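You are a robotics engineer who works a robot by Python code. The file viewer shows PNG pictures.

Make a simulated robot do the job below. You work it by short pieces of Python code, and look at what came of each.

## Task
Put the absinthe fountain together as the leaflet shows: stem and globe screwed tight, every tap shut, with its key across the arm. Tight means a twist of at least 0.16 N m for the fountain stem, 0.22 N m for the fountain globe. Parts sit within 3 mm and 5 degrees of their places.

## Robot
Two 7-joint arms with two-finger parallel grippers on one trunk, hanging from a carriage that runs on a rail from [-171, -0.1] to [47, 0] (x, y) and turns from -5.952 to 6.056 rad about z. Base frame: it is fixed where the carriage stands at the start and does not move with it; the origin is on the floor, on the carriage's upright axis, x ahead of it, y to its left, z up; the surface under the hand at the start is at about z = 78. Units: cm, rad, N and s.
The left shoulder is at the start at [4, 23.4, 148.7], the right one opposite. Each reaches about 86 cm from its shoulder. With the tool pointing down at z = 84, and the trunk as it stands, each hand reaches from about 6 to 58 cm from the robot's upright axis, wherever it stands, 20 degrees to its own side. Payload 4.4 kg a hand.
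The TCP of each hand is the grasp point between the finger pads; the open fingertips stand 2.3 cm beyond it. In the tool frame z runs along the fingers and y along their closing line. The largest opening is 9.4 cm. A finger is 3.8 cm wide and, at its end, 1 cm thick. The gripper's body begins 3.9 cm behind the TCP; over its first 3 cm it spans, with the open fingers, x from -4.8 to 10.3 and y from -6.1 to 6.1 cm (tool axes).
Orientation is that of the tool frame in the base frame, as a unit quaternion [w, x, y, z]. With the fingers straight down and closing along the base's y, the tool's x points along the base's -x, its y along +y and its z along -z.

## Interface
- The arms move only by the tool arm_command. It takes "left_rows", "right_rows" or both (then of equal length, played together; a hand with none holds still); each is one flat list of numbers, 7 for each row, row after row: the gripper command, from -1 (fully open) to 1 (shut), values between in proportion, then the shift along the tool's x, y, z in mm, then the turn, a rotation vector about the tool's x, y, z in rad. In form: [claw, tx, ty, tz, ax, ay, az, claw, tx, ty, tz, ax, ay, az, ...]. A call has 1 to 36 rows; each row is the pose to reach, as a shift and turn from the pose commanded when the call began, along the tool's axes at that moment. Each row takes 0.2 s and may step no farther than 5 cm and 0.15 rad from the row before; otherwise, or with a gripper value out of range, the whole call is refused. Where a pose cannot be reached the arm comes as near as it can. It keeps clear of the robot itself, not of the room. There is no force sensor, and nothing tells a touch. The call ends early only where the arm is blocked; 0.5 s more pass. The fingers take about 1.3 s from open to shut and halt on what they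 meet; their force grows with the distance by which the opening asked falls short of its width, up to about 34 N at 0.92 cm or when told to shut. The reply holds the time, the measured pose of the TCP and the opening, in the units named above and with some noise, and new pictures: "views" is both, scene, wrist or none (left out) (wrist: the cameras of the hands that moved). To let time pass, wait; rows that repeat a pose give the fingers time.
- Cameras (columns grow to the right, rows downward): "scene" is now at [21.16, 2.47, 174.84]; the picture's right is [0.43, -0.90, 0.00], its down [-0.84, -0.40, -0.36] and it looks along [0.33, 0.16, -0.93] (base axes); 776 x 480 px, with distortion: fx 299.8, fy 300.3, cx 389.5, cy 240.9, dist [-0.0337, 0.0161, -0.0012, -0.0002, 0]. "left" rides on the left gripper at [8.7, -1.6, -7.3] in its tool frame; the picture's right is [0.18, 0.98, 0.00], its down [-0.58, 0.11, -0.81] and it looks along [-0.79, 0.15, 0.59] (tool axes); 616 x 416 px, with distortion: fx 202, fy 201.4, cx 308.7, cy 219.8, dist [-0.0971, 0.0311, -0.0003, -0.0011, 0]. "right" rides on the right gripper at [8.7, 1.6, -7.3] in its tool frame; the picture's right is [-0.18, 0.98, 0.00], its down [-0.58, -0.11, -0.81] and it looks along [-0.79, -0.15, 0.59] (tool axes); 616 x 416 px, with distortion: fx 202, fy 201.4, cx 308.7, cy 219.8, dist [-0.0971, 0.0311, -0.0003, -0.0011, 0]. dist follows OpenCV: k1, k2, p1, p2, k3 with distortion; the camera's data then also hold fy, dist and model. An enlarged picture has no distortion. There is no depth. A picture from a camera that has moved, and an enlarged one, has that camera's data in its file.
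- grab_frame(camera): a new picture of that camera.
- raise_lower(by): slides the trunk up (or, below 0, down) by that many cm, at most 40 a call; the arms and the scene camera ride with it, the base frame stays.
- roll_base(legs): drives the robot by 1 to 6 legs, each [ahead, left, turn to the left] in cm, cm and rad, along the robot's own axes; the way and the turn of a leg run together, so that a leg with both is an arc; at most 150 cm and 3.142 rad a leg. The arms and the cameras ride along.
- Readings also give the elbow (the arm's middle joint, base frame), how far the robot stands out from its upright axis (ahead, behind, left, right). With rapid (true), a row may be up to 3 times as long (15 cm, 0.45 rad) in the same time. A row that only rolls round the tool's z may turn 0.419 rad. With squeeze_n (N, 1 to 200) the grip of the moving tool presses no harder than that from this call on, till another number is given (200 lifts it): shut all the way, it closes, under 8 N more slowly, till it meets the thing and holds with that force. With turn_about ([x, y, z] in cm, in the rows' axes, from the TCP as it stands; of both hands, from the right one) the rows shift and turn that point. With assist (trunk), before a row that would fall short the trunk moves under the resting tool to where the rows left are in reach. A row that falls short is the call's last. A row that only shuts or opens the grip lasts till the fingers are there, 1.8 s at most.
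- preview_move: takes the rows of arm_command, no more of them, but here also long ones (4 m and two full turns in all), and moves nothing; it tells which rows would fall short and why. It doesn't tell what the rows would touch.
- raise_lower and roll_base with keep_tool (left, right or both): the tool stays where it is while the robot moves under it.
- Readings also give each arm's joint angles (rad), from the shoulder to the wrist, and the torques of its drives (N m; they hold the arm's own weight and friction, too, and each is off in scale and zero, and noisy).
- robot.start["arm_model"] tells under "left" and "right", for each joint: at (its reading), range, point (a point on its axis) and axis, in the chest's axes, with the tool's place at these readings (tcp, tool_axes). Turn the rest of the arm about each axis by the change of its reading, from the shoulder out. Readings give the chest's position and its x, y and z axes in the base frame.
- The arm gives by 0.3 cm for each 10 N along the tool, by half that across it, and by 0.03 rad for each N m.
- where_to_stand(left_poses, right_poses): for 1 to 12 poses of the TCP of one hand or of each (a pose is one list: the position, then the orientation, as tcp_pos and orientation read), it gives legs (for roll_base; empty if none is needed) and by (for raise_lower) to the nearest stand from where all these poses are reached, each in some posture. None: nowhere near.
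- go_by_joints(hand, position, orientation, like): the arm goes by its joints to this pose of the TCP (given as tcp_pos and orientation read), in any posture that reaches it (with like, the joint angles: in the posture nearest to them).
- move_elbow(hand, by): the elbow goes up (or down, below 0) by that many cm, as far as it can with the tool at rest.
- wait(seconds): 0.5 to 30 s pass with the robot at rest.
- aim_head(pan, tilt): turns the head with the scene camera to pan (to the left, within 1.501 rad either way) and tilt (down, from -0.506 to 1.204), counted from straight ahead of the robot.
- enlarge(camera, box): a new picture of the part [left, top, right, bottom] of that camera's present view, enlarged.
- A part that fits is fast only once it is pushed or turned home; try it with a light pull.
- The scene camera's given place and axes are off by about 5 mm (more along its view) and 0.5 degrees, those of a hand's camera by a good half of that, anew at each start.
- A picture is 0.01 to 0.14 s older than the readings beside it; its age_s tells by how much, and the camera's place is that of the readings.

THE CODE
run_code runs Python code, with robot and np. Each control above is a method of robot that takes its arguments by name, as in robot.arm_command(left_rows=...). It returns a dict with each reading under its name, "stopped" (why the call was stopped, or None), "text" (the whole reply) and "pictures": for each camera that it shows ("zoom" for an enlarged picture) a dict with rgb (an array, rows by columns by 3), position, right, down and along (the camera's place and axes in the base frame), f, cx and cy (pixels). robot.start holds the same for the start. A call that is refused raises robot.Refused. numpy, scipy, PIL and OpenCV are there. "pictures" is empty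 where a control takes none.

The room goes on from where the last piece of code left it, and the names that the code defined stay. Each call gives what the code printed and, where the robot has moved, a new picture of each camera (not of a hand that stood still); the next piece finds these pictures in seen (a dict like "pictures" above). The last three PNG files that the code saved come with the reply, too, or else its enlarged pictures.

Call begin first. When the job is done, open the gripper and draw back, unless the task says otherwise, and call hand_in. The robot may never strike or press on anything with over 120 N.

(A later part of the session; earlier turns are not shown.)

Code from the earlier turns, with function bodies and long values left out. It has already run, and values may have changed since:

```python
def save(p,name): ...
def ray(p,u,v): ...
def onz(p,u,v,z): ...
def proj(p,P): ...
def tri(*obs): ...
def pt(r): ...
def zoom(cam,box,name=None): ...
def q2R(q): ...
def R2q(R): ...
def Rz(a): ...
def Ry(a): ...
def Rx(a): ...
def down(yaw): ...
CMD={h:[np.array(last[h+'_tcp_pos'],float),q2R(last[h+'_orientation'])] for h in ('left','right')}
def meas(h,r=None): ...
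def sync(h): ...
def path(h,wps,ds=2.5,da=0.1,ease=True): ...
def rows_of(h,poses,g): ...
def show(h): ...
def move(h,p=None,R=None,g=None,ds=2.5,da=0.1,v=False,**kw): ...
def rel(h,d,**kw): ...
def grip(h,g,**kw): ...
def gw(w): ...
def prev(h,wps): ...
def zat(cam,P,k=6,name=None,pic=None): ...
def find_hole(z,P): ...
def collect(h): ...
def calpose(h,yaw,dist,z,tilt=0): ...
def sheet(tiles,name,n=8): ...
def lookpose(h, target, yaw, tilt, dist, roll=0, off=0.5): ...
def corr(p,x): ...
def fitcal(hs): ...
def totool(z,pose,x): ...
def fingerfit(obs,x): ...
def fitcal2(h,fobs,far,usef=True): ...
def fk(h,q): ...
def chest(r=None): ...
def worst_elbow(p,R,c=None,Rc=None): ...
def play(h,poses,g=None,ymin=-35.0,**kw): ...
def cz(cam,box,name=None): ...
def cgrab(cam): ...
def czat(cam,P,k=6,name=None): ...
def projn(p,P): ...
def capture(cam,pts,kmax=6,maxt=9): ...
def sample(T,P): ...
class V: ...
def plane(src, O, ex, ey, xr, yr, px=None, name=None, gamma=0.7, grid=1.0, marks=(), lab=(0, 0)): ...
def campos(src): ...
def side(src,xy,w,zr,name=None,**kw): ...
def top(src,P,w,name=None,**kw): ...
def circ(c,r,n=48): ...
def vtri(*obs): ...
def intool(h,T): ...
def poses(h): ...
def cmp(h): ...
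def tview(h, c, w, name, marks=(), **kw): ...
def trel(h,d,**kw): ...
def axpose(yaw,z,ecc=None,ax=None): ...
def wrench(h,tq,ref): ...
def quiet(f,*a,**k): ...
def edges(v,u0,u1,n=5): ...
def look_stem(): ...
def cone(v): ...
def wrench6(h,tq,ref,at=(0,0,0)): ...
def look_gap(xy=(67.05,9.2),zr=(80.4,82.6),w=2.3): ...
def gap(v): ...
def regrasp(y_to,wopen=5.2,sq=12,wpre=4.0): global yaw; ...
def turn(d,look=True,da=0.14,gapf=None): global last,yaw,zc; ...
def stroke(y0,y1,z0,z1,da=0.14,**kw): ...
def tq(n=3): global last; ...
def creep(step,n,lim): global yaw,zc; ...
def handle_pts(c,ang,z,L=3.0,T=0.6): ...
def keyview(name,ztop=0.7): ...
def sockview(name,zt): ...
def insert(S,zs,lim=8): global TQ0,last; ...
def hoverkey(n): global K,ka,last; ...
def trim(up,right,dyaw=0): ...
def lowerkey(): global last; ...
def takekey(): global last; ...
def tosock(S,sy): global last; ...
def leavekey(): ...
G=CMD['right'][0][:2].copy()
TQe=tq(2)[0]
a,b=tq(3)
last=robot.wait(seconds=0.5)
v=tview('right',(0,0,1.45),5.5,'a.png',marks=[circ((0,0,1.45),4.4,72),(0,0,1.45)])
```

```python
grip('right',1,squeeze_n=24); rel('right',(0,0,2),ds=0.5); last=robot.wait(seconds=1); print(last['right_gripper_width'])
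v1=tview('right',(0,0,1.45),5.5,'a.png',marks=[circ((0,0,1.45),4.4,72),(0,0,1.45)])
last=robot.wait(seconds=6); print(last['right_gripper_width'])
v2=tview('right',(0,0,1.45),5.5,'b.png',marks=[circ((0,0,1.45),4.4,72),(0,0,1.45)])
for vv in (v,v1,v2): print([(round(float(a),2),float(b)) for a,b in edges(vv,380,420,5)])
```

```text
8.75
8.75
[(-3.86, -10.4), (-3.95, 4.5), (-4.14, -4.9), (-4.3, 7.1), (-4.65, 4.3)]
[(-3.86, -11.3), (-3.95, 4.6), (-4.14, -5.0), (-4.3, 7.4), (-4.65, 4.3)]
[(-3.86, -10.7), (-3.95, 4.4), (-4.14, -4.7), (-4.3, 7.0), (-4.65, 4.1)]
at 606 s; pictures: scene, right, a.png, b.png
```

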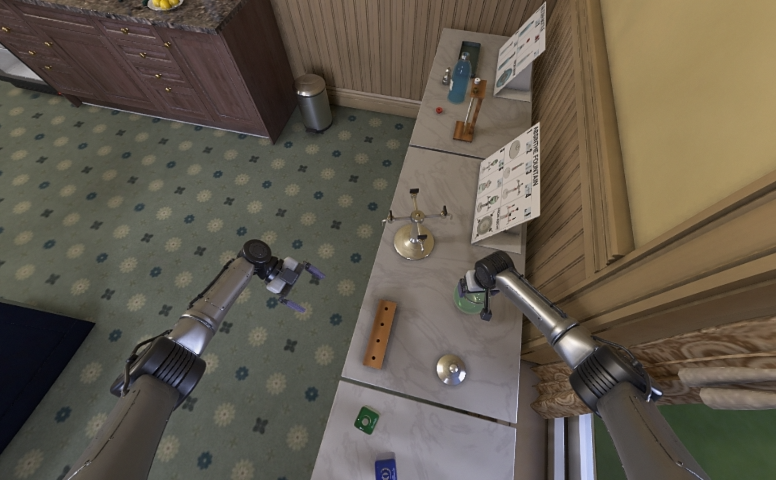

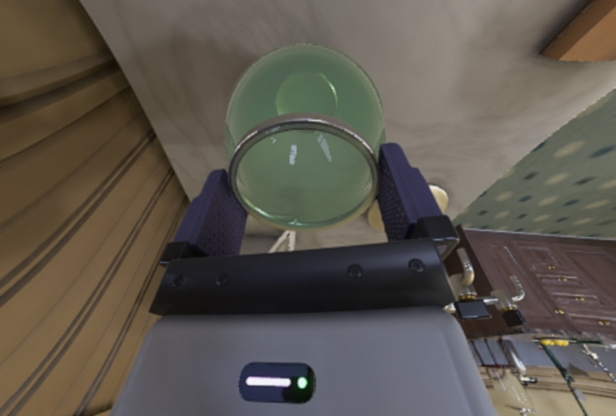

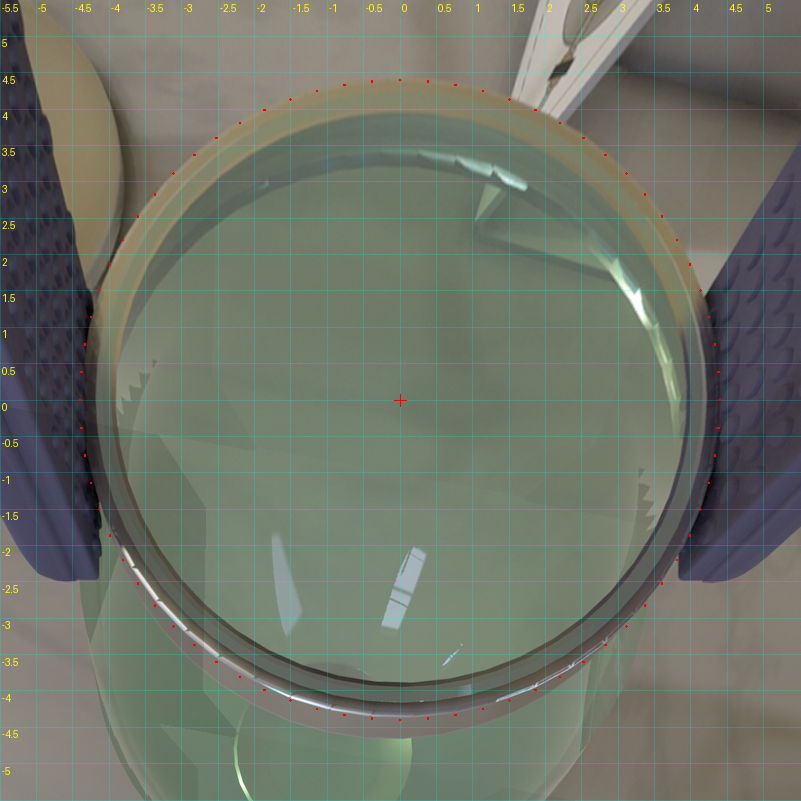

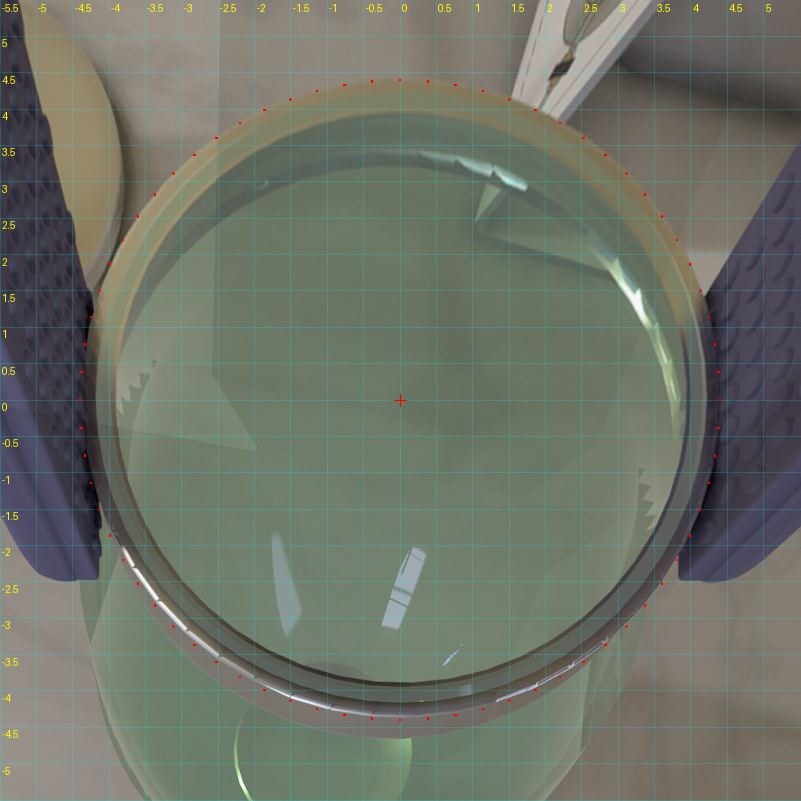

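```python
move('right',(42,-1,98),ds=1.5); move('right',(42,5,120),ds=1.5,v=True); move('right',(56,9,120),ds=1.5,v=True)
def rollx(dx,keep):
    global last
    hd=last['robot x, y, heading'][2]
    last=robot.roll_base(legs=[[dx*np.cos(hd),-dx*np.sin(hd),0]],keep_tool=keep); print(last['stopped'],last['robot x, y, heading']); sync('left'); sync('right')
rollx(17,'right'); show('right')
move('right',(66.9,9.2,120),down(0.0),ds=1.5,da=0.05)
rollx(17,'right'); show('right'); show('left')
v2=tview('right',(0,0,1.45),5.5,'b.png',marks=[circ((0,0,1.45),4.4,72),(0,0,1.45)]); print([(round(float(a),2),float(b)) for a,b in edges(v2,380,420,5)])
```

```text
right p [ 42.13   5.11 120.14] err [0.13 0.11 0.14] rerr [ 0.     0.    -0.001] w 8.75 
   q [0.749, 0.316, -0.958, 1.648, 0.791, -1.833, 0.922] elb [29.27, -24.14, 129.91] 
   tq [19.84, -2.7, 8.19, 7.6, 0.11, 0.22, -0.16] out [58.8, 9.4, 46.7, 40.4] chest [-8.12, -0.12, 155.51]
right p [ 55.97   9.03 120.06] err [-0.03  0.03  0.06] rerr [0.    0.    0.001] w 8.75 
   q [1.004, 0.091, -0.937, 0.927, 0.789, -1.618, 0.574] elb [33.27, -14.79, 136.8] 
   tq [26.2, -3.05, 6.72, 7.87, 0.01, 0.16, -0.15] out [69.7, 9.4, 46.7, 32.8] chest [-8.13, -0.12, 155.51]
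None [8.96, 0.24, 0.246]
right p [ 56.17   9.16 119.98] err [0. 0. 0.] rerr [0. 0. 0.] w 8.75 
   q [0.744, 0.23, -1.0, 1.649, 0.757, -1.854, 1.0] elb [45.45, -21.01, 129.39] 
   tq [20.28, -3.86, 7.88, 8.46, 0.05, 0.19, -0.11] out [58.8, 9.4, 46.7, 36.9] chest [8.94, -0.01, 155.55]
None [26.23, 0.39, 0.248]
right p [ 66.75   9.18 120.09] err [0. 0. 0.] rerr [0. 0. 0.] w 8.75 
   q [0.653, 0.229, -1.026, 1.827, 0.716, -1.93, 1.424] elb [60.26, -21.32, 127.12] 
   tq [17.62, -4.39, 7.03, 9.01, -0.01, 0.14, -0.09] out [58.8, 9.4, 46.7, 36.3] chest [26.03, 0.05, 155.42]
left p [ 66.38  33.96 103.88] err [0. 0. 0.] rerr [0. 0. 0.] w 9.37 
   q [0.578, 0.482, -0.805, 0.86, 1.77, -1.522, -2.049] elb [40.11, 43.66, 127.92] 
   tq [15.77, 6.12, 5.41, 4.49, 0.78, -0.37, 0.01] out [58.8, 9.4, 46.7, 36.3] chest [26.03, 0.05, 155.42]
[(3.48, 12.3), (3.35, -12.1), (-3.86, -13.7), (-4.3, 18.3), (-4.37, -14.7)]
at 627 s; pictures: scene, right, left, b.png
```

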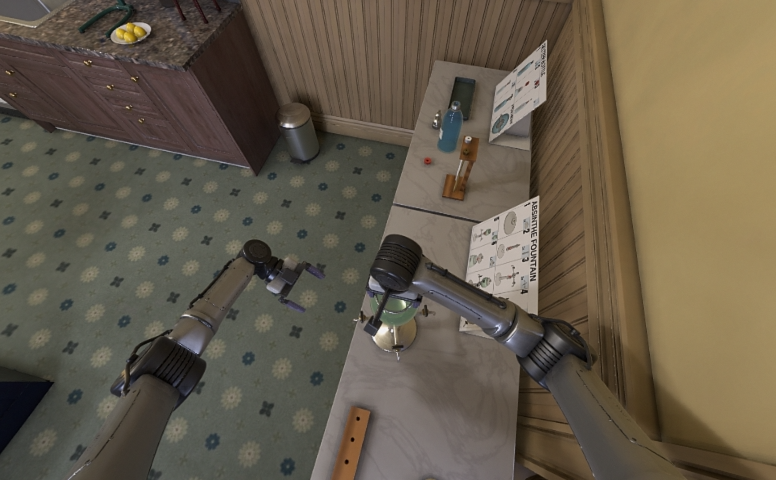

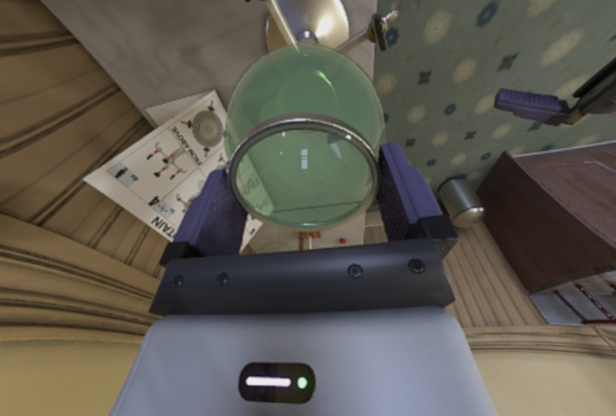

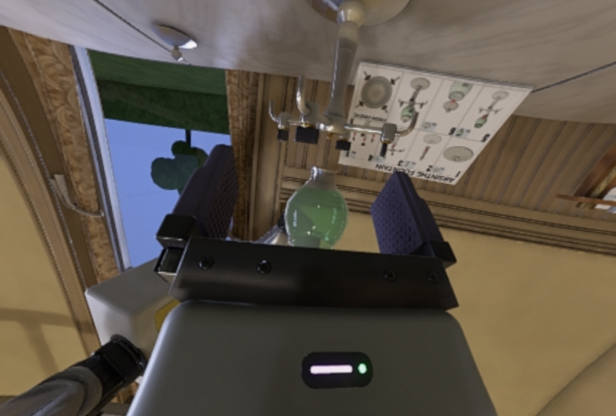

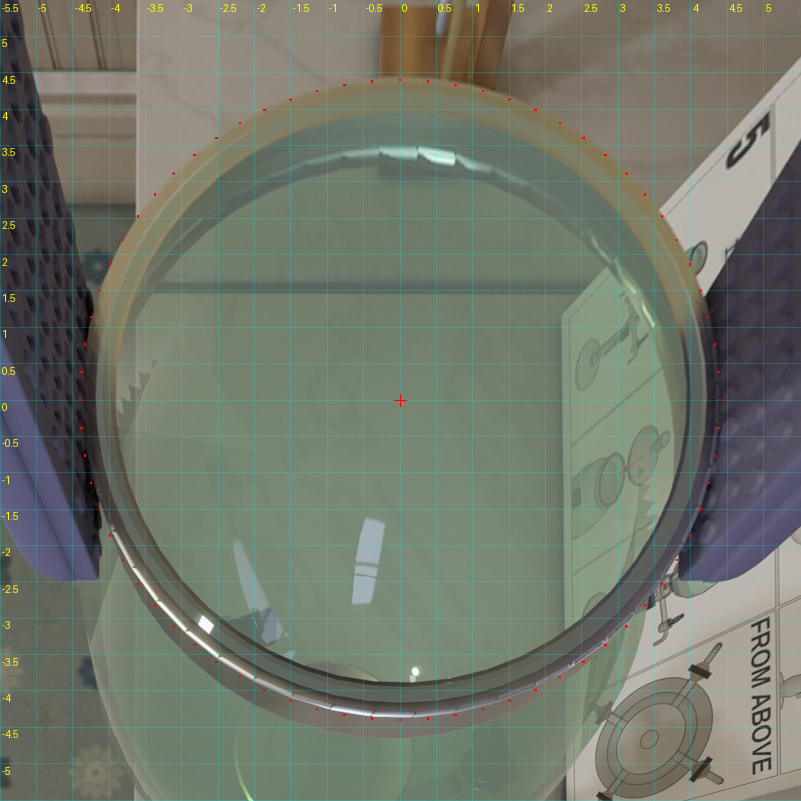

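```python
AX=np.array([66.9,9.2]); ECC=np.zeros(3)
def leftview(az,dist=31,z=98.3):
    return lookpose('left',(66.9,9.2,z),np.radians(az)+np.pi-0.18,-1.1,dist,off=0.45)
for az in (78,110,150): p,R=leftview(az); print(az,p); prev('left',[(p,R)])
prev('right',[((*AX,117),down(a)) for a in (0.8,1.6,2.4,3.0,3.3)])
prev('right',[((*AX,114),down(-a)) for a in (0.4,0.8,1.1,1.3)])
```

```text
78 [ 73.63   28.505 102.484]
left hand would fall short: row 1 (row 1: the arm is stretched; short by 4.1 cm and 0.105 rad; the last pose is in reach with the trunk moved by -20.0 cm; with assist the robot looks for a place from which the rows are in reach)
110 [ 62.377  29.138 102.484]
every row is in reach
150 [ 50.62   21.566 102.484]
every row is in reach
right hand would fall short: row 5 (row 5: joint 6, 7 at its end (1 is at the shoulder); short by 0.1 cm and 1.047 rad; another posture of the arm reaches the last pose; with assist the robot looks for a place from which the rows are in reach)
every row is in reach
at 627 s; pictures: scene
```

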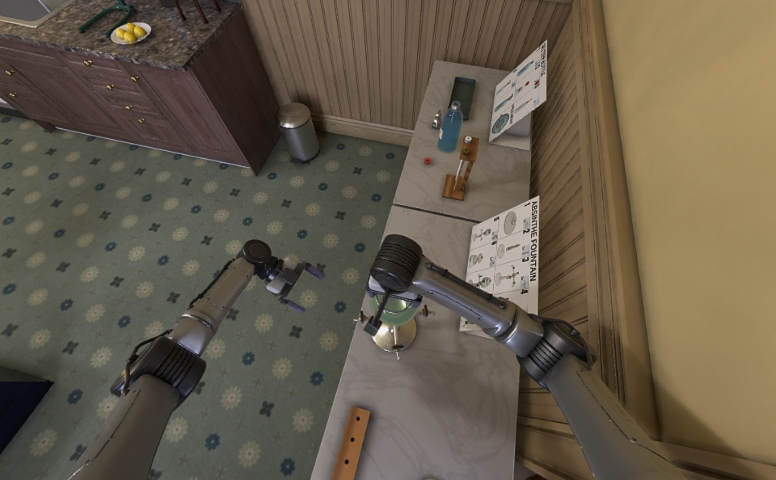

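```python
move('right',(*AX,118),down(0),ds=1); stroke(0,3.0,118,118,da=0.1); yaw=3.0; show('right')
rollx(5,'both'); last=robot.raise_lower(by=-4,keep_tool='both'); sync('left'); sync('right'); show('right')
move('right',*axpose(3.0,116.3),ds=0.6)
for az in (80,150): p,R=leftview(az); print(az,p); prev('left',[(p,R)])
```

```text
right p [ 66.96   9.2  117.94] err [ 0.06  0.   -0.06] rerr [ 0.     0.002 -0.001] w 8.75 
   q [1.134, 0.34, -1.663, 1.787, 1.117, -1.436, -1.25] elb [70.14, -22.47, 140.03] 
   tq [19.89, -3.01, 9.87, 5.41, -0.06, 0.2, -0.13] out [58.8, 9.4, 46.7, 39.0] chest [26.05, 0.05, 155.41]
None [30.91, 0.04, 0.253]
right p [ 66.95   9.35 117.96] err [0. 0. 0.] rerr [0. 0. 0.] w 8.75 
   q [1.154, 0.328, -1.642, 1.965, 1.127, -1.538, -1.087] elb [74.98, -22.01, 136.96] 
   tq [18.68, -2.96, 9.77, 5.54, -0.12, 0.25, -0.13] out [53.4, 9.4, 52.9, 38.4] chest [31.11, -0.07, 151.66]
80 [ 72.952  28.728 102.484]
every row is in reach
150 [ 50.62   21.566 102.484]
every row is in reach
at 640 s; pictures: scene, right
```

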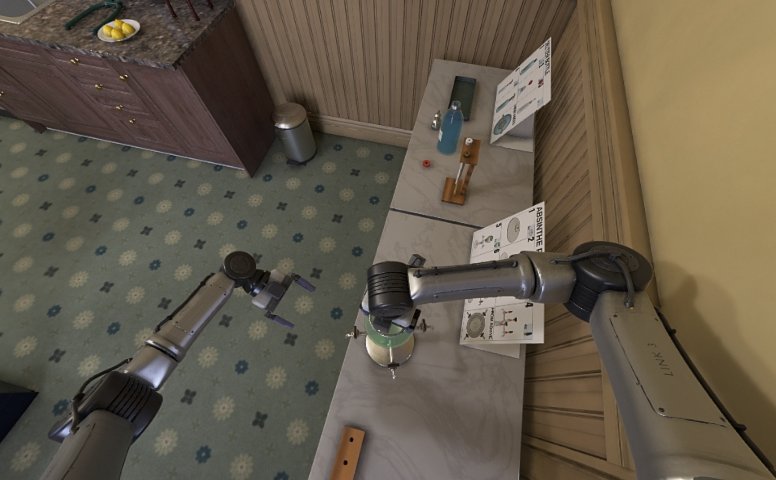

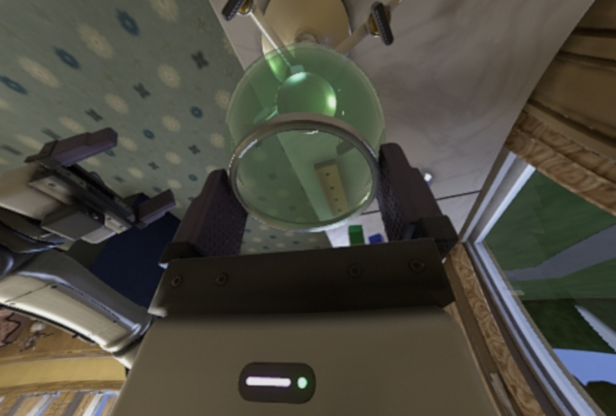

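```python
LAZ=[95.]
def goleft(az,dist=31):
    global last
    n=max(1,int(np.ceil(abs(az-LAZ[0])/18)))
    wps=[leftview(a,dist) for a in np.linspace(LAZ[0],az,n+1)[1:]]
    play('left',path('left',wps,ease=False,ds=2.5,da=0.1)); LAZ[0]=az; last=robot.wait(seconds=0.5)
move('left',*leftview(95))
goleft(150); show('left'); va=side('left',(66.9,9.2),3.5,(96.5,102.5),'a.png',grid=0.5)
goleft(80); vb=side('left',(66.9,9.2),3.5,(96.5,102.5),'b.png',grid=0.5)
vc=side('left',(66.9,9.2),8,(96,116),'c.png')
```

```text
left p [ 50.84  21.62 102.57] err [0.22  0.054 0.086] rerr [ 0.001  0.002 -0.   ] w 9.37 
   q [-0.469, 0.7, -0.522, 1.991, 1.314, -0.257, -1.119] elb [13.03, 43.09, 124.0] 
   tq [-1.14, 6.82, 3.23, 7.18, 0.2, 0.42, -0.03] out [47.3, 14.6, 54.7, 38.6] chest [31.09, -0.11, 151.59]
side: cam [41.733 26.782 98.316] ex [-0.573 -0.82   0.   ] px 128.57
side: cam [75.048 38.884 98.225] ex [-0.964  0.265  0.   ] px 128.57
side: cam [75.048 38.884 98.225] ex [-0.964  0.265  0.   ] px 40.0
at 648 s; pictures: scene, left, a.png, b.png, c.png
```

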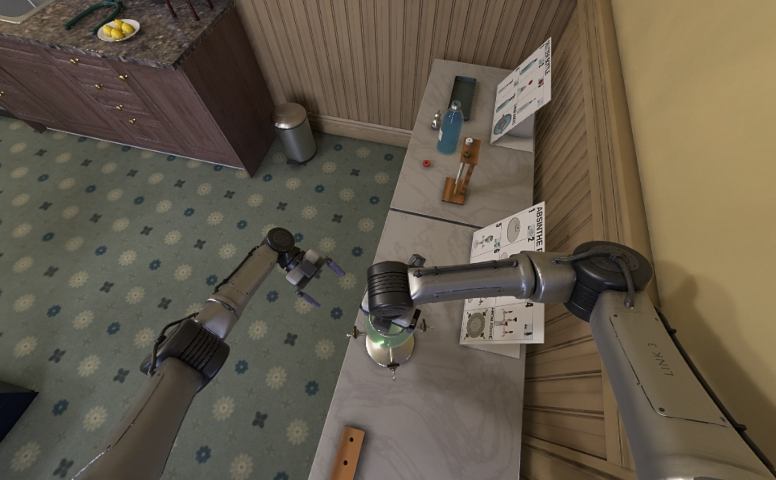

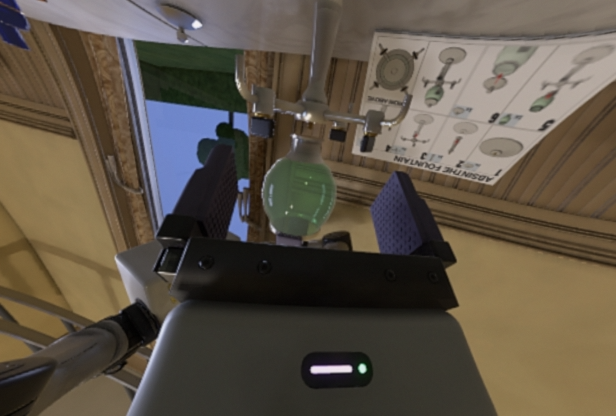

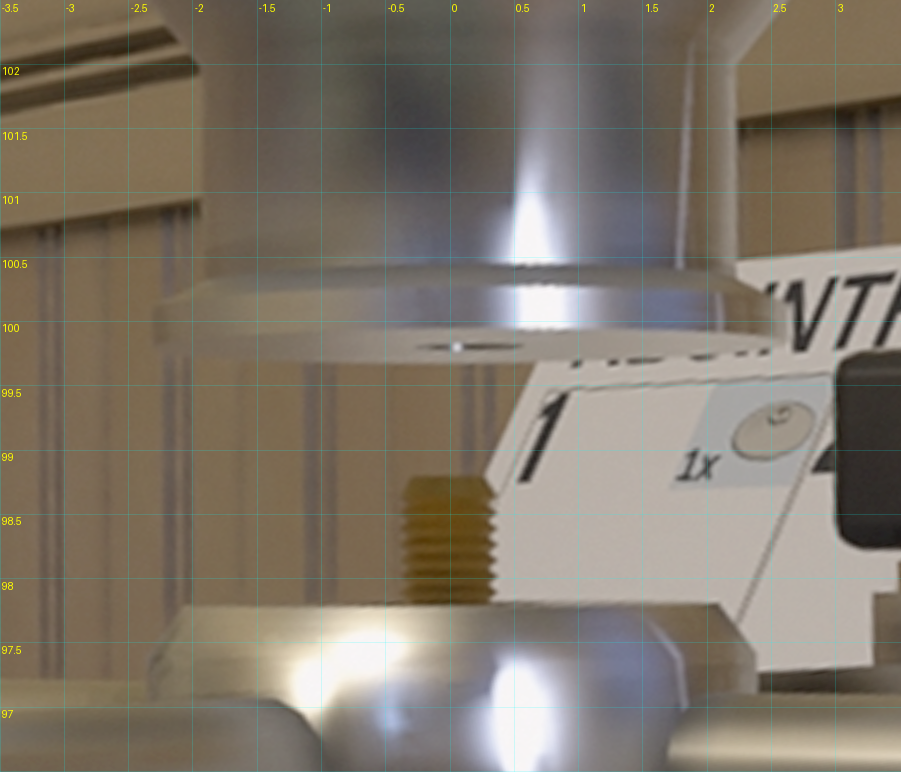

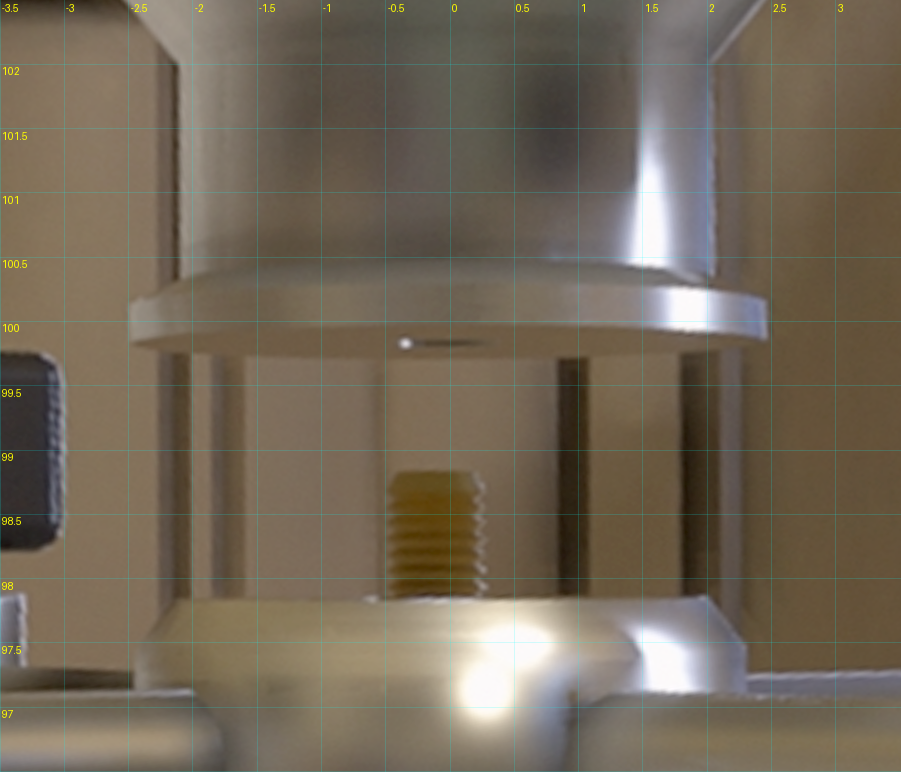

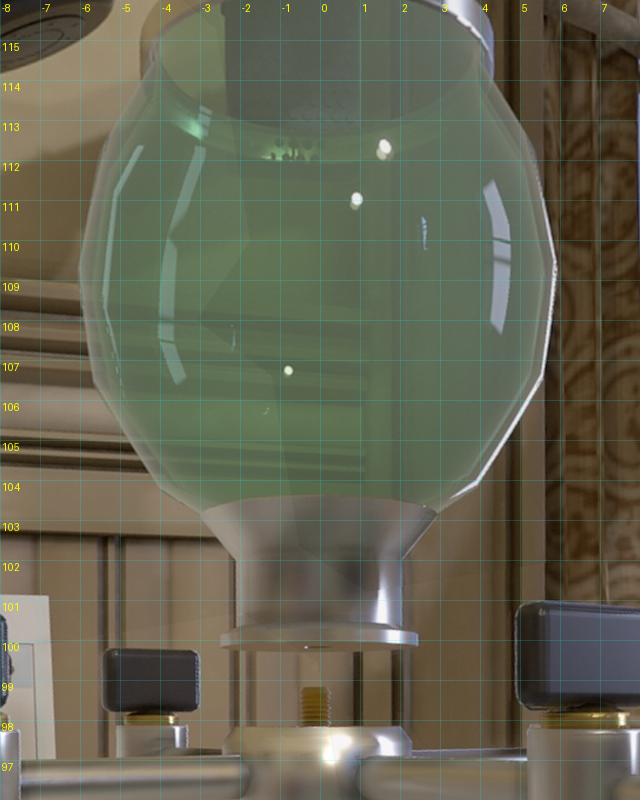

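```python
AX=AX+np.array([0.117,0.122]); tiles=[]
def look_gap(xy=(66.98,9.2),zr=(97.2,99.6),w=2.8):
    v=quiet(side,'left',xy,w,zr,px=105); tiles.append(np.array(v.img)); return v
move('right',*axpose(3.0,115.6),ds=0.4); TQ0=tq(3)[0]; look_gap()
for z in (115.25,115.0,114.8,114.62):
    move('right',*axpose(3.0,z),ds=0.3); a,b=tq(2); look_gap()
    F=wrench6('right',a,TQ0,(0,0,16)); print(z,meas('right')[0],a,F)
    if F[2]>6: break
sheet(tiles,'a.png',2)
```

```text
115.25 [ 67.05   9.22 115.18] [19.165 -2.765  9.59   6.195  0.025  0.115 -0.145] [-0.009  0.146  0.162]
115.0 [ 67.23   9.41 115.01] [18.685 -2.725  9.7    6.17   0.02   0.07  -0.11 ] [-0.038  0.254  0.319]
114.8 [ 67.     9.28 114.89] [18.85  -2.4    9.895  5.82   0.035  0.16  -0.13 ] [-0.009  0.023  0.438]
114.62 [ 67.06   9.34 114.57] [19.18  -4.185 10.45   6.48   0.015  0.565 -0.115] [ 0.423 -1.241 -0.843]
at 657 s; pictures: scene, right, a.png
```

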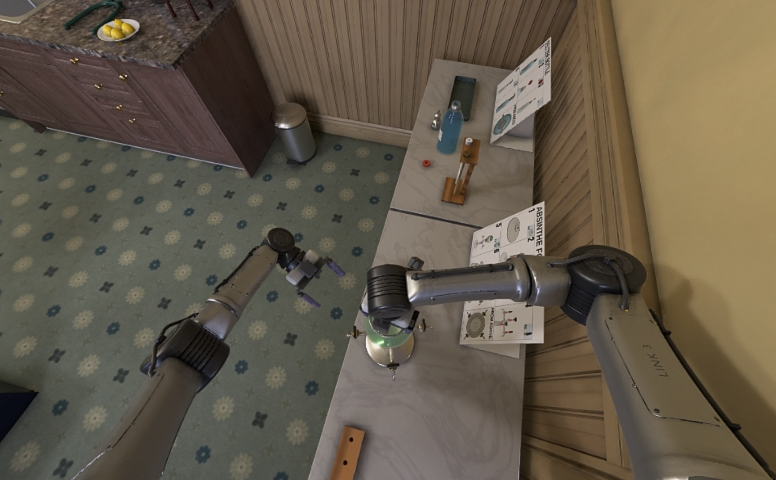

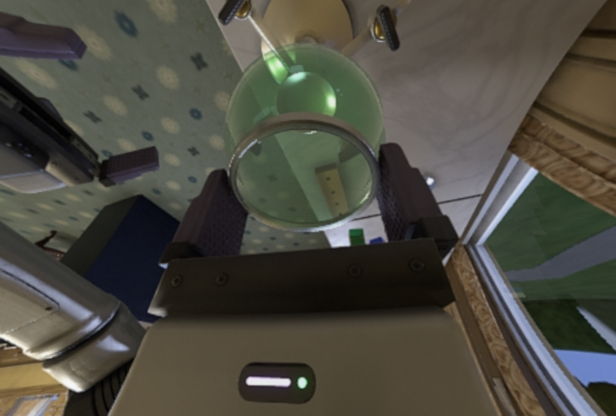

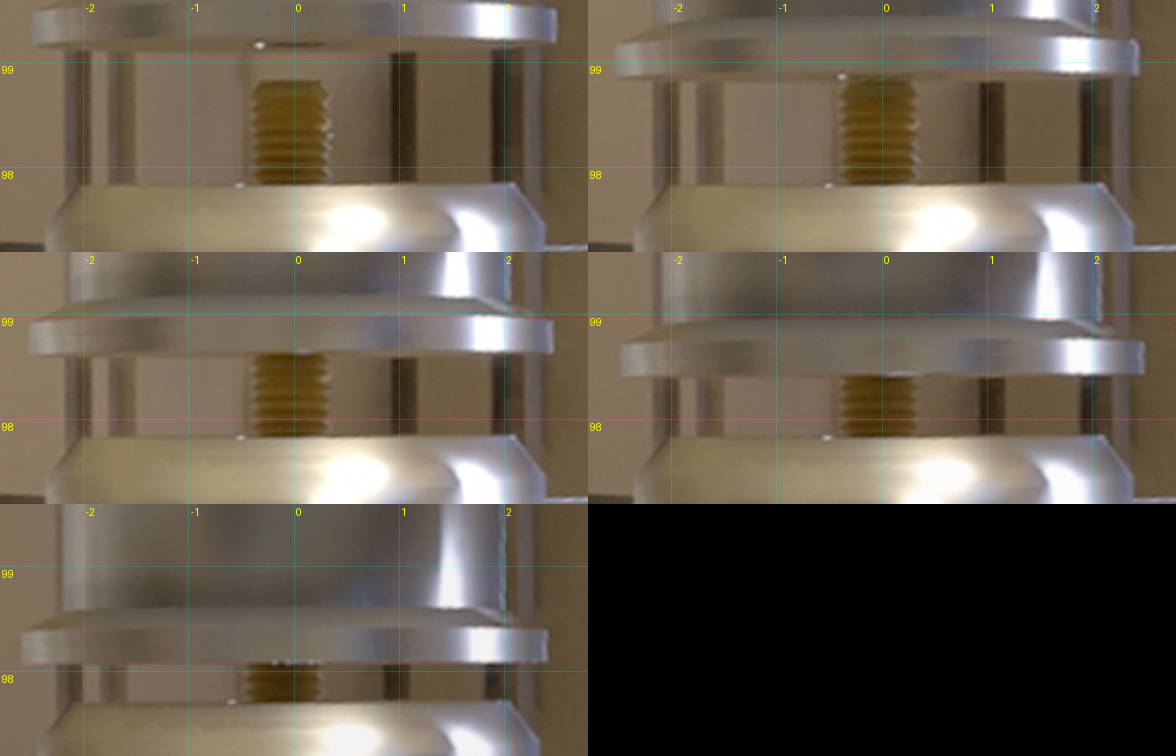

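```python
tiles=[]; zc=114.55; yaw=3.0
def gap(v):
    return [(float(a),float(b)) for a,b in edges(v,150,200,4)]
move('right',*axpose(yaw,zc)); print(gap(look_gap()))
turn(1.0,da=0.1); turn(1.5,da=0.12); turn(1.5,da=0.12)
sheet(tiles,'a.png',2); show('right')
v2=tview('right',(0,0,1.45),5.5,'b.png',marks=[circ((0,0,1.45),4.4,72),(0,0,1.45)])
```

```text
[(98.63, 2.5), (98.09, 2.0), (97.73, -2.7), (97.67, 2.2)]
2.0 [ 67.05   9.28 114.55] -0.12 [6.11, -0.29, 0.42, -0.13] 8.74 [(98.59, 2.6), (98.06, 2.0), (97.72, -3.0), (97.65, 2.9)] [4.38, 0.79, -0.47, -0.02]
0.5 [ 67.03   9.25 114.57] -0.18 [6.53, -0.73, 0.25, -0.03] 8.74 [(98.65, 2.5), (98.11, 2.4), (97.8, -3.0), (97.7, 2.6)] [4.52, 0.77, -0.47, 0.01]
-1.0 [ 67.05   9.3  114.55] -0.1 [7.38, -0.51, -0.19, -0.1] 8.72 [(98.62, 2.5), (98.09, 2.1), (97.8, -3.8), (97.68, 2.6)] [4.44, 0.79, -0.46, 0.01]
right p [ 67.05   9.3  114.55] err [ 0.033 -0.022  0.08 ] rerr [ 0.007  0.005 -0.002] w 8.72 
   q [0.672, 0.269, -1.189, 1.916, 0.759, -1.861, 2.599] elb [65.7, -22.8, 123.45] 
   tq [17.03, -2.48, 8.08, 7.38, -0.51, -0.19, -0.1] out [61.9, 9.4, 42.8, 37.3] chest [31.07, -0.09, 151.6]
at 667 s; pictures: scene, right, a.png, b.png
```

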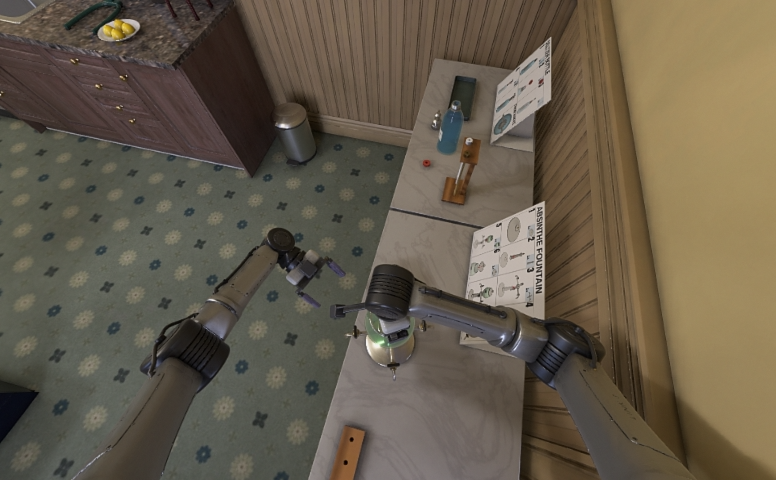

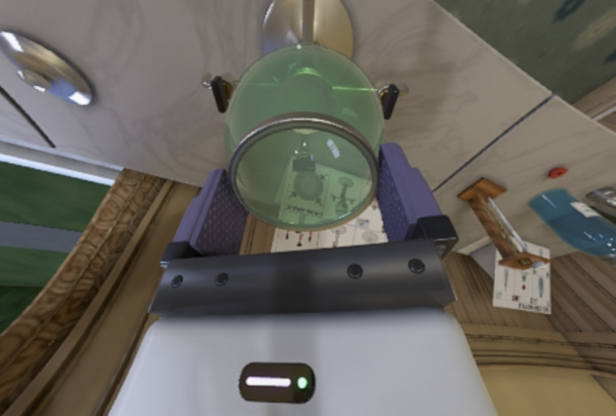

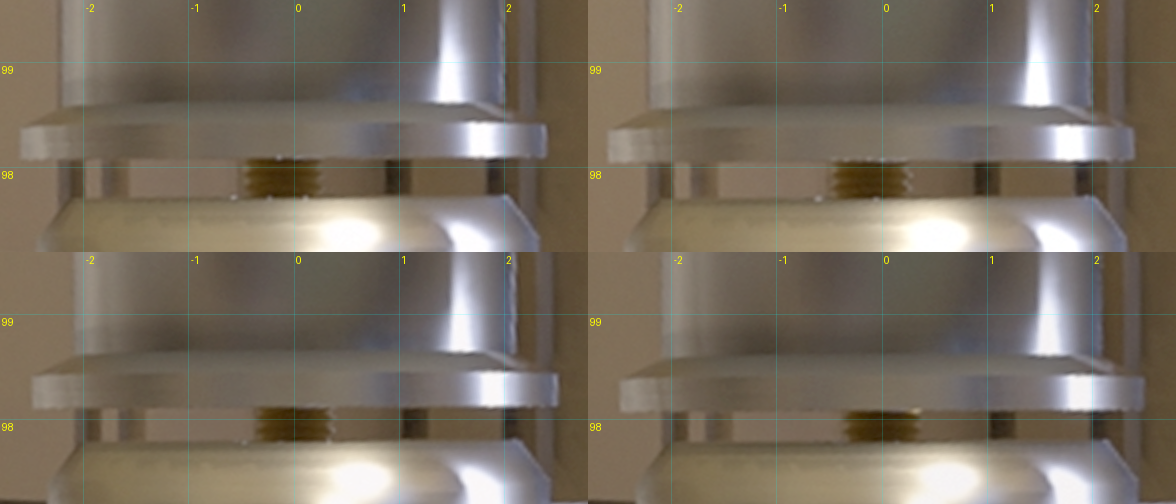

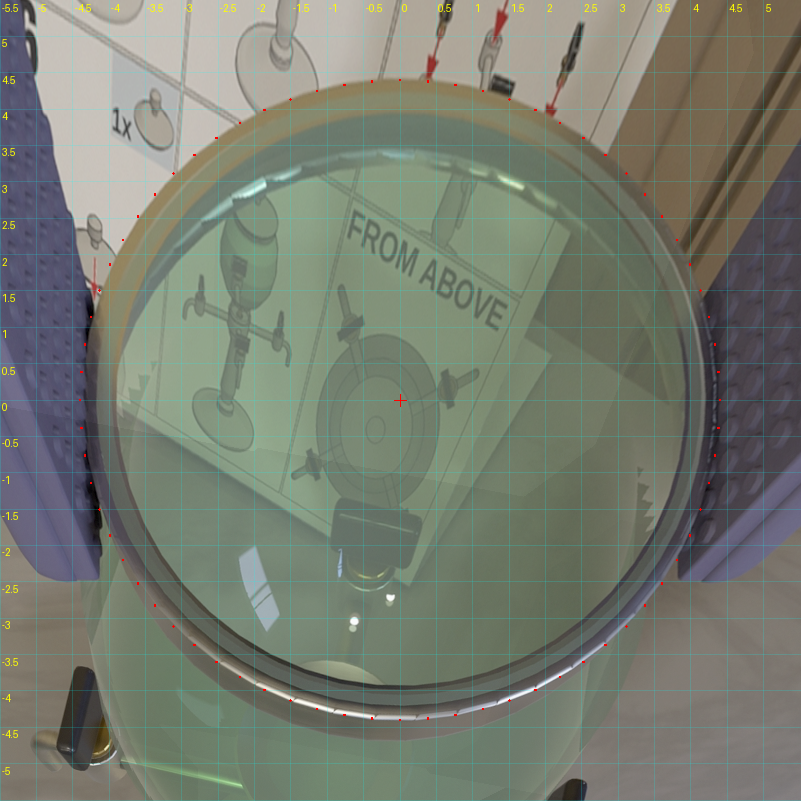

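```python
tiles=[]
def regrasp_g(y_to,sq=14,check=None):
    global yaw,last
    grip('right',-1); move('right',*axpose(yaw,zc+1.8),ds=0.7)
    stroke(yaw,y_to,zc+1.8,zc+1.8,da=0.2); yaw=y_to
    move('right',*axpose(yaw,zc),ds=0.5); last=robot.wait(seconds=0.5)
    if check: tview('right',(0,0,1.45),5.5,check,marks=[circ((0,0,1.45),4.4,72),(0,0,1.45)])
    grip('right',1,squeeze_n=sq); print('w',last['right_gripper_width'])
regrasp_g(3.2,check='b.png'); print(gap(look_gap()))
turn(2.1); turn(2.1)
sheet(tiles,'a.png',2); show('right')
```

```text
w 8.84
[(98.61, 2.3), (98.08, 2.3), (97.79, -3.9), (97.67, 2.4)]
1.1 [ 66.99   9.18 114.56] -0.14 [5.04, -0.85, 0.73, -0.1] 8.83 [(98.52, 2.2), (97.74, -3.8), (97.65, 2.1), (97.57, 1.9)] [4.71, 0.77, -0.48, 0.0]
-1.0 [ 66.99   9.29 114.5 ] -0.15 [5.02, -0.75, 0.02, -0.11] 8.83 [(98.4, 2.5), (97.89, 2.1), (97.68, -5.0), (97.47, 2.5)] [4.53, 0.78, -0.46, 0.0]
right p [ 66.99   9.29 114.5 ] err [-0.027 -0.032  0.114] rerr [ 0.002  0.004 -0.006] w 8.83 
   q [0.71, 0.279, -1.236, 1.911, 0.791, -1.831, 2.635] elb [66.52, -23.03, 124.26] 
   tq [15.84, -1.38, 7.18, 5.02, -0.75, 0.02, -0.11] out [61.9, 9.4, 42.8, 37.5] chest [31.16, 0.03, 151.62]
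at 685 s; pictures: scene, b.png, a.png
```

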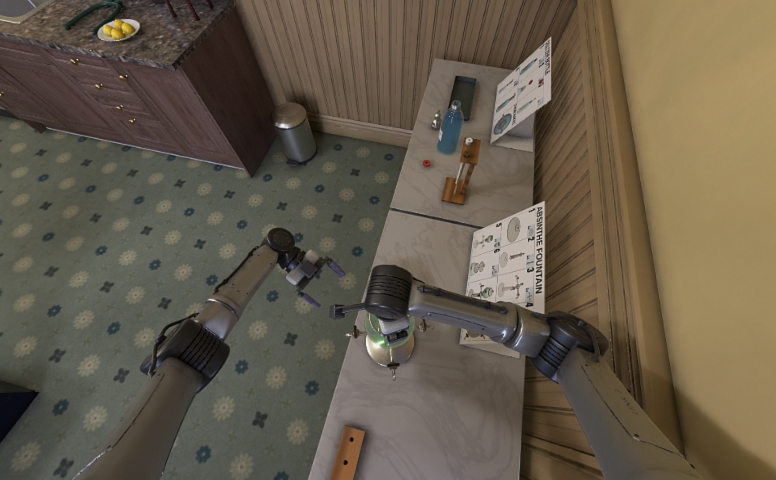

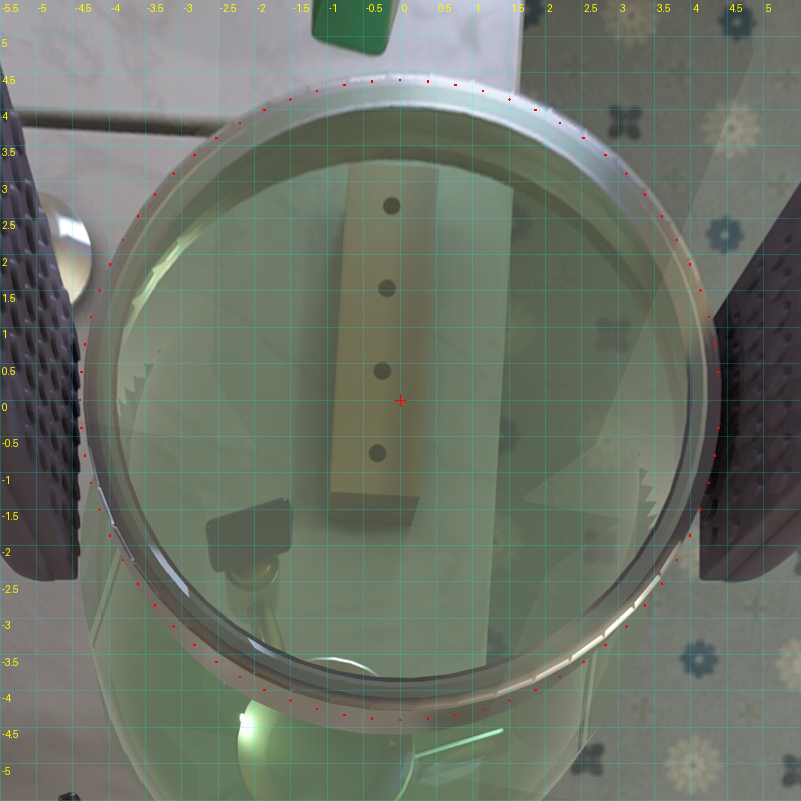

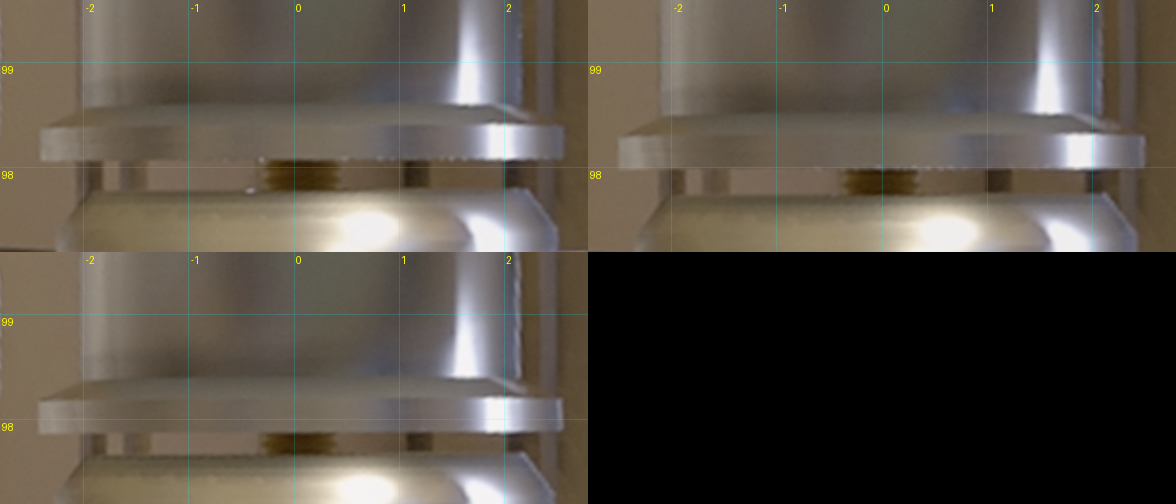

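```python
tiles=[]; zc+=0.08
regrasp_g(3.2); turn(2.1); turn(2.1)
regrasp_g(3.2,check='b.png'); turn(2.1); turn(1.9)
sheet(tiles,'a.png',2); show('right')
```

```text
w 8.87
1.1 [ 67.     9.25 114.47] -0.12 [5.45, -0.34, 0.07, -0.09] 8.87 [(98.36, 2.4), (97.67, -6.3), (97.59, 3.1), (97.43, 2.8)] [4.54, 0.77, -0.46, 0.01]
-1.0 [ 66.96   9.23 114.41] -0.02 [6.46, -1.02, 0.08, -0.06] 8.87 [(97.68, -6.6), (97.56, 3.2), (97.45, 2.3), (97.39, 2.9)] [4.42, 0.77, -0.46, 0.0]
w 8.82
1.1 [ 66.93   9.2  114.35] -0.17 [5.44, -0.53, 0.57, -0.09] 8.82 [(97.67, -6.4), (97.5, 2.5), (97.4, 2.4), (97.35, 2.1)] [4.37, 0.79, -0.46, -0.01]
-0.8 [ 66.93   9.17 114.26] -0.19 [5.95, -0.86, -0.31, -0.11] 8.8 [(98.24, 1.9), (97.68, -6.6), (97.48, 2.8), (97.38, 2.4)] [4.47, 0.79, -0.47, 0.01]
right p [ 66.93   9.17 114.26] err [-0.087 -0.152 -0.042] rerr [ 0.006  0.008 -0.003] w 8.8 
   q [0.698, 0.279, -1.223, 1.911, 0.784, -1.834, 2.423] elb [66.55, -22.89, 124.12] 
   tq [16.24, -1.18, 7.63, 5.95, -0.86, -0.31, -0.11] out [61.9, 9.4, 42.9, 37.5] chest [30.99, 0.08, 151.61]
at 720 s; pictures: scene, right, b.png, a.png
```

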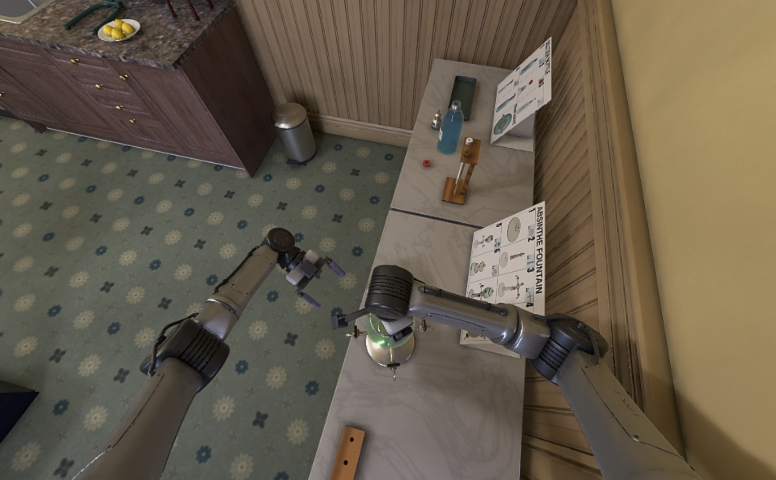

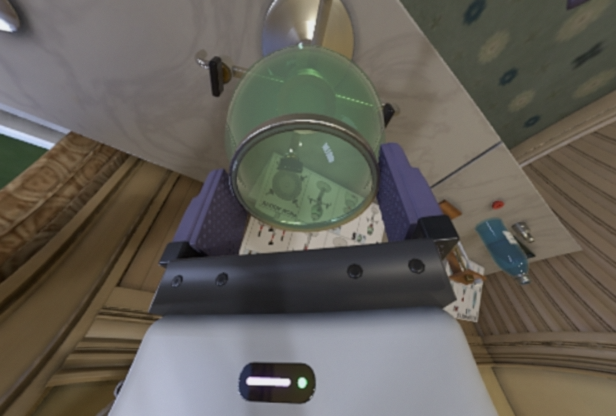

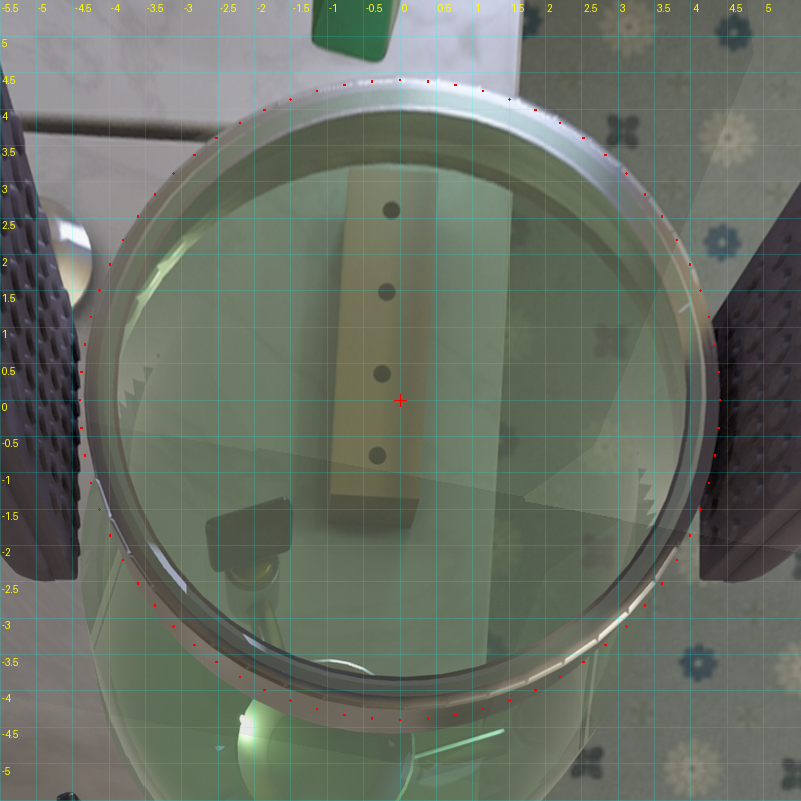

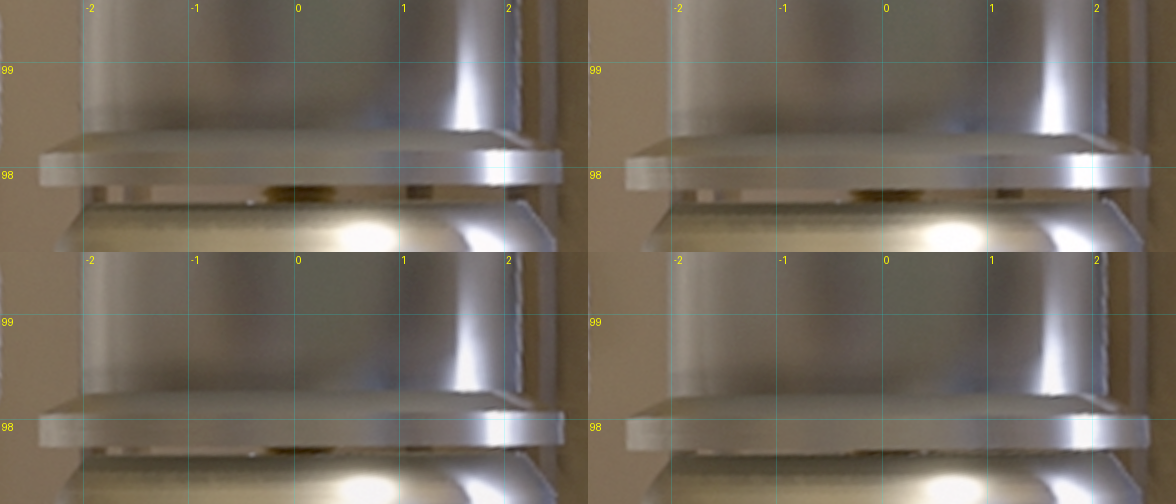

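```python
tiles=[]
regrasp_g(3.2,sq=14); print('zero',tq(5)[0][6])
turn(1.2)
w0=side('left',(66.98,9.2),13,(92,102),'a.png',px=45)
LOG=[]; creep(0.13,14,0.03)
print(gap(look_gap())); sheet(tiles,'c.png',2)
w1=side('left',(66.98,9.2),13,(92,102),'b.png',px=45)
```

```text
w 8.86
zero -0.11399999999999999
2.0 [ 67.05   9.19 114.39] -0.04 [5.1, -0.45, 0.42, -0.15] 8.86 [(98.21, 2.0), (97.67, -6.3), (97.45, 2.9), (97.36, 1.9)] [4.64, 0.77, -0.46, 0.0]
side: cam [74.878 38.883 98.104] ex [-0.966  0.257  0.   ] px 45
1.87 -0.16 [-0.387  0.503 -0.083] -0.005 [ 4.503  0.787 -0.46   0.   ]
1.74 -0.24 [-0.397  0.577 -0.1  ] -0.006 [ 4.437  0.787 -0.463 -0.01 ]
1.61 -0.11 [-0.397  0.603 -0.063] -0.002 [ 4.44   0.79  -0.463 -0.003]
1.48 -0.11 [-0.357  0.51  -0.09 ] 0.003 [ 4.463  0.783 -0.45   0.   ]
1.35 -0.03 [-0.39   0.667 -0.087] -0.003 [ 4.433  0.763 -0.47  -0.013]
1.22 -0.13 [-0.39   0.553 -0.12 ] -0.005 [ 4.467  0.763 -0.457  0.   ]
1.09 -0.13 [-0.693  0.607 -0.087] -0.006 [ 4.45   0.777 -0.473  0.   ]
0.96 -0.1 [-0.727  0.357 -0.087] -0.007 [ 4.45   0.773 -0.46   0.003]
0.83 -0.12 [-0.71   0.707 -0.107] -0.005 [ 4.48   0.77  -0.47  -0.007]
0.7 -0.03 [-0.62   0.267 -0.063] -0.002 [ 4.4    0.77  -0.467 -0.007]
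0.57 0.04 [-0.763  0.25   0.083] -0.002 [ 4.417  0.763 -0.463 -0.007]
[(98.18, 1.6), (97.66, -6.1), (97.42, 3.0), (97.26, 1.6)]
side: cam [74.858 38.903 98.104] ex [-0.967  0.256  0.   ] px 45
at 758 s; pictures: scene, right, a.png, c.png, b.png
```

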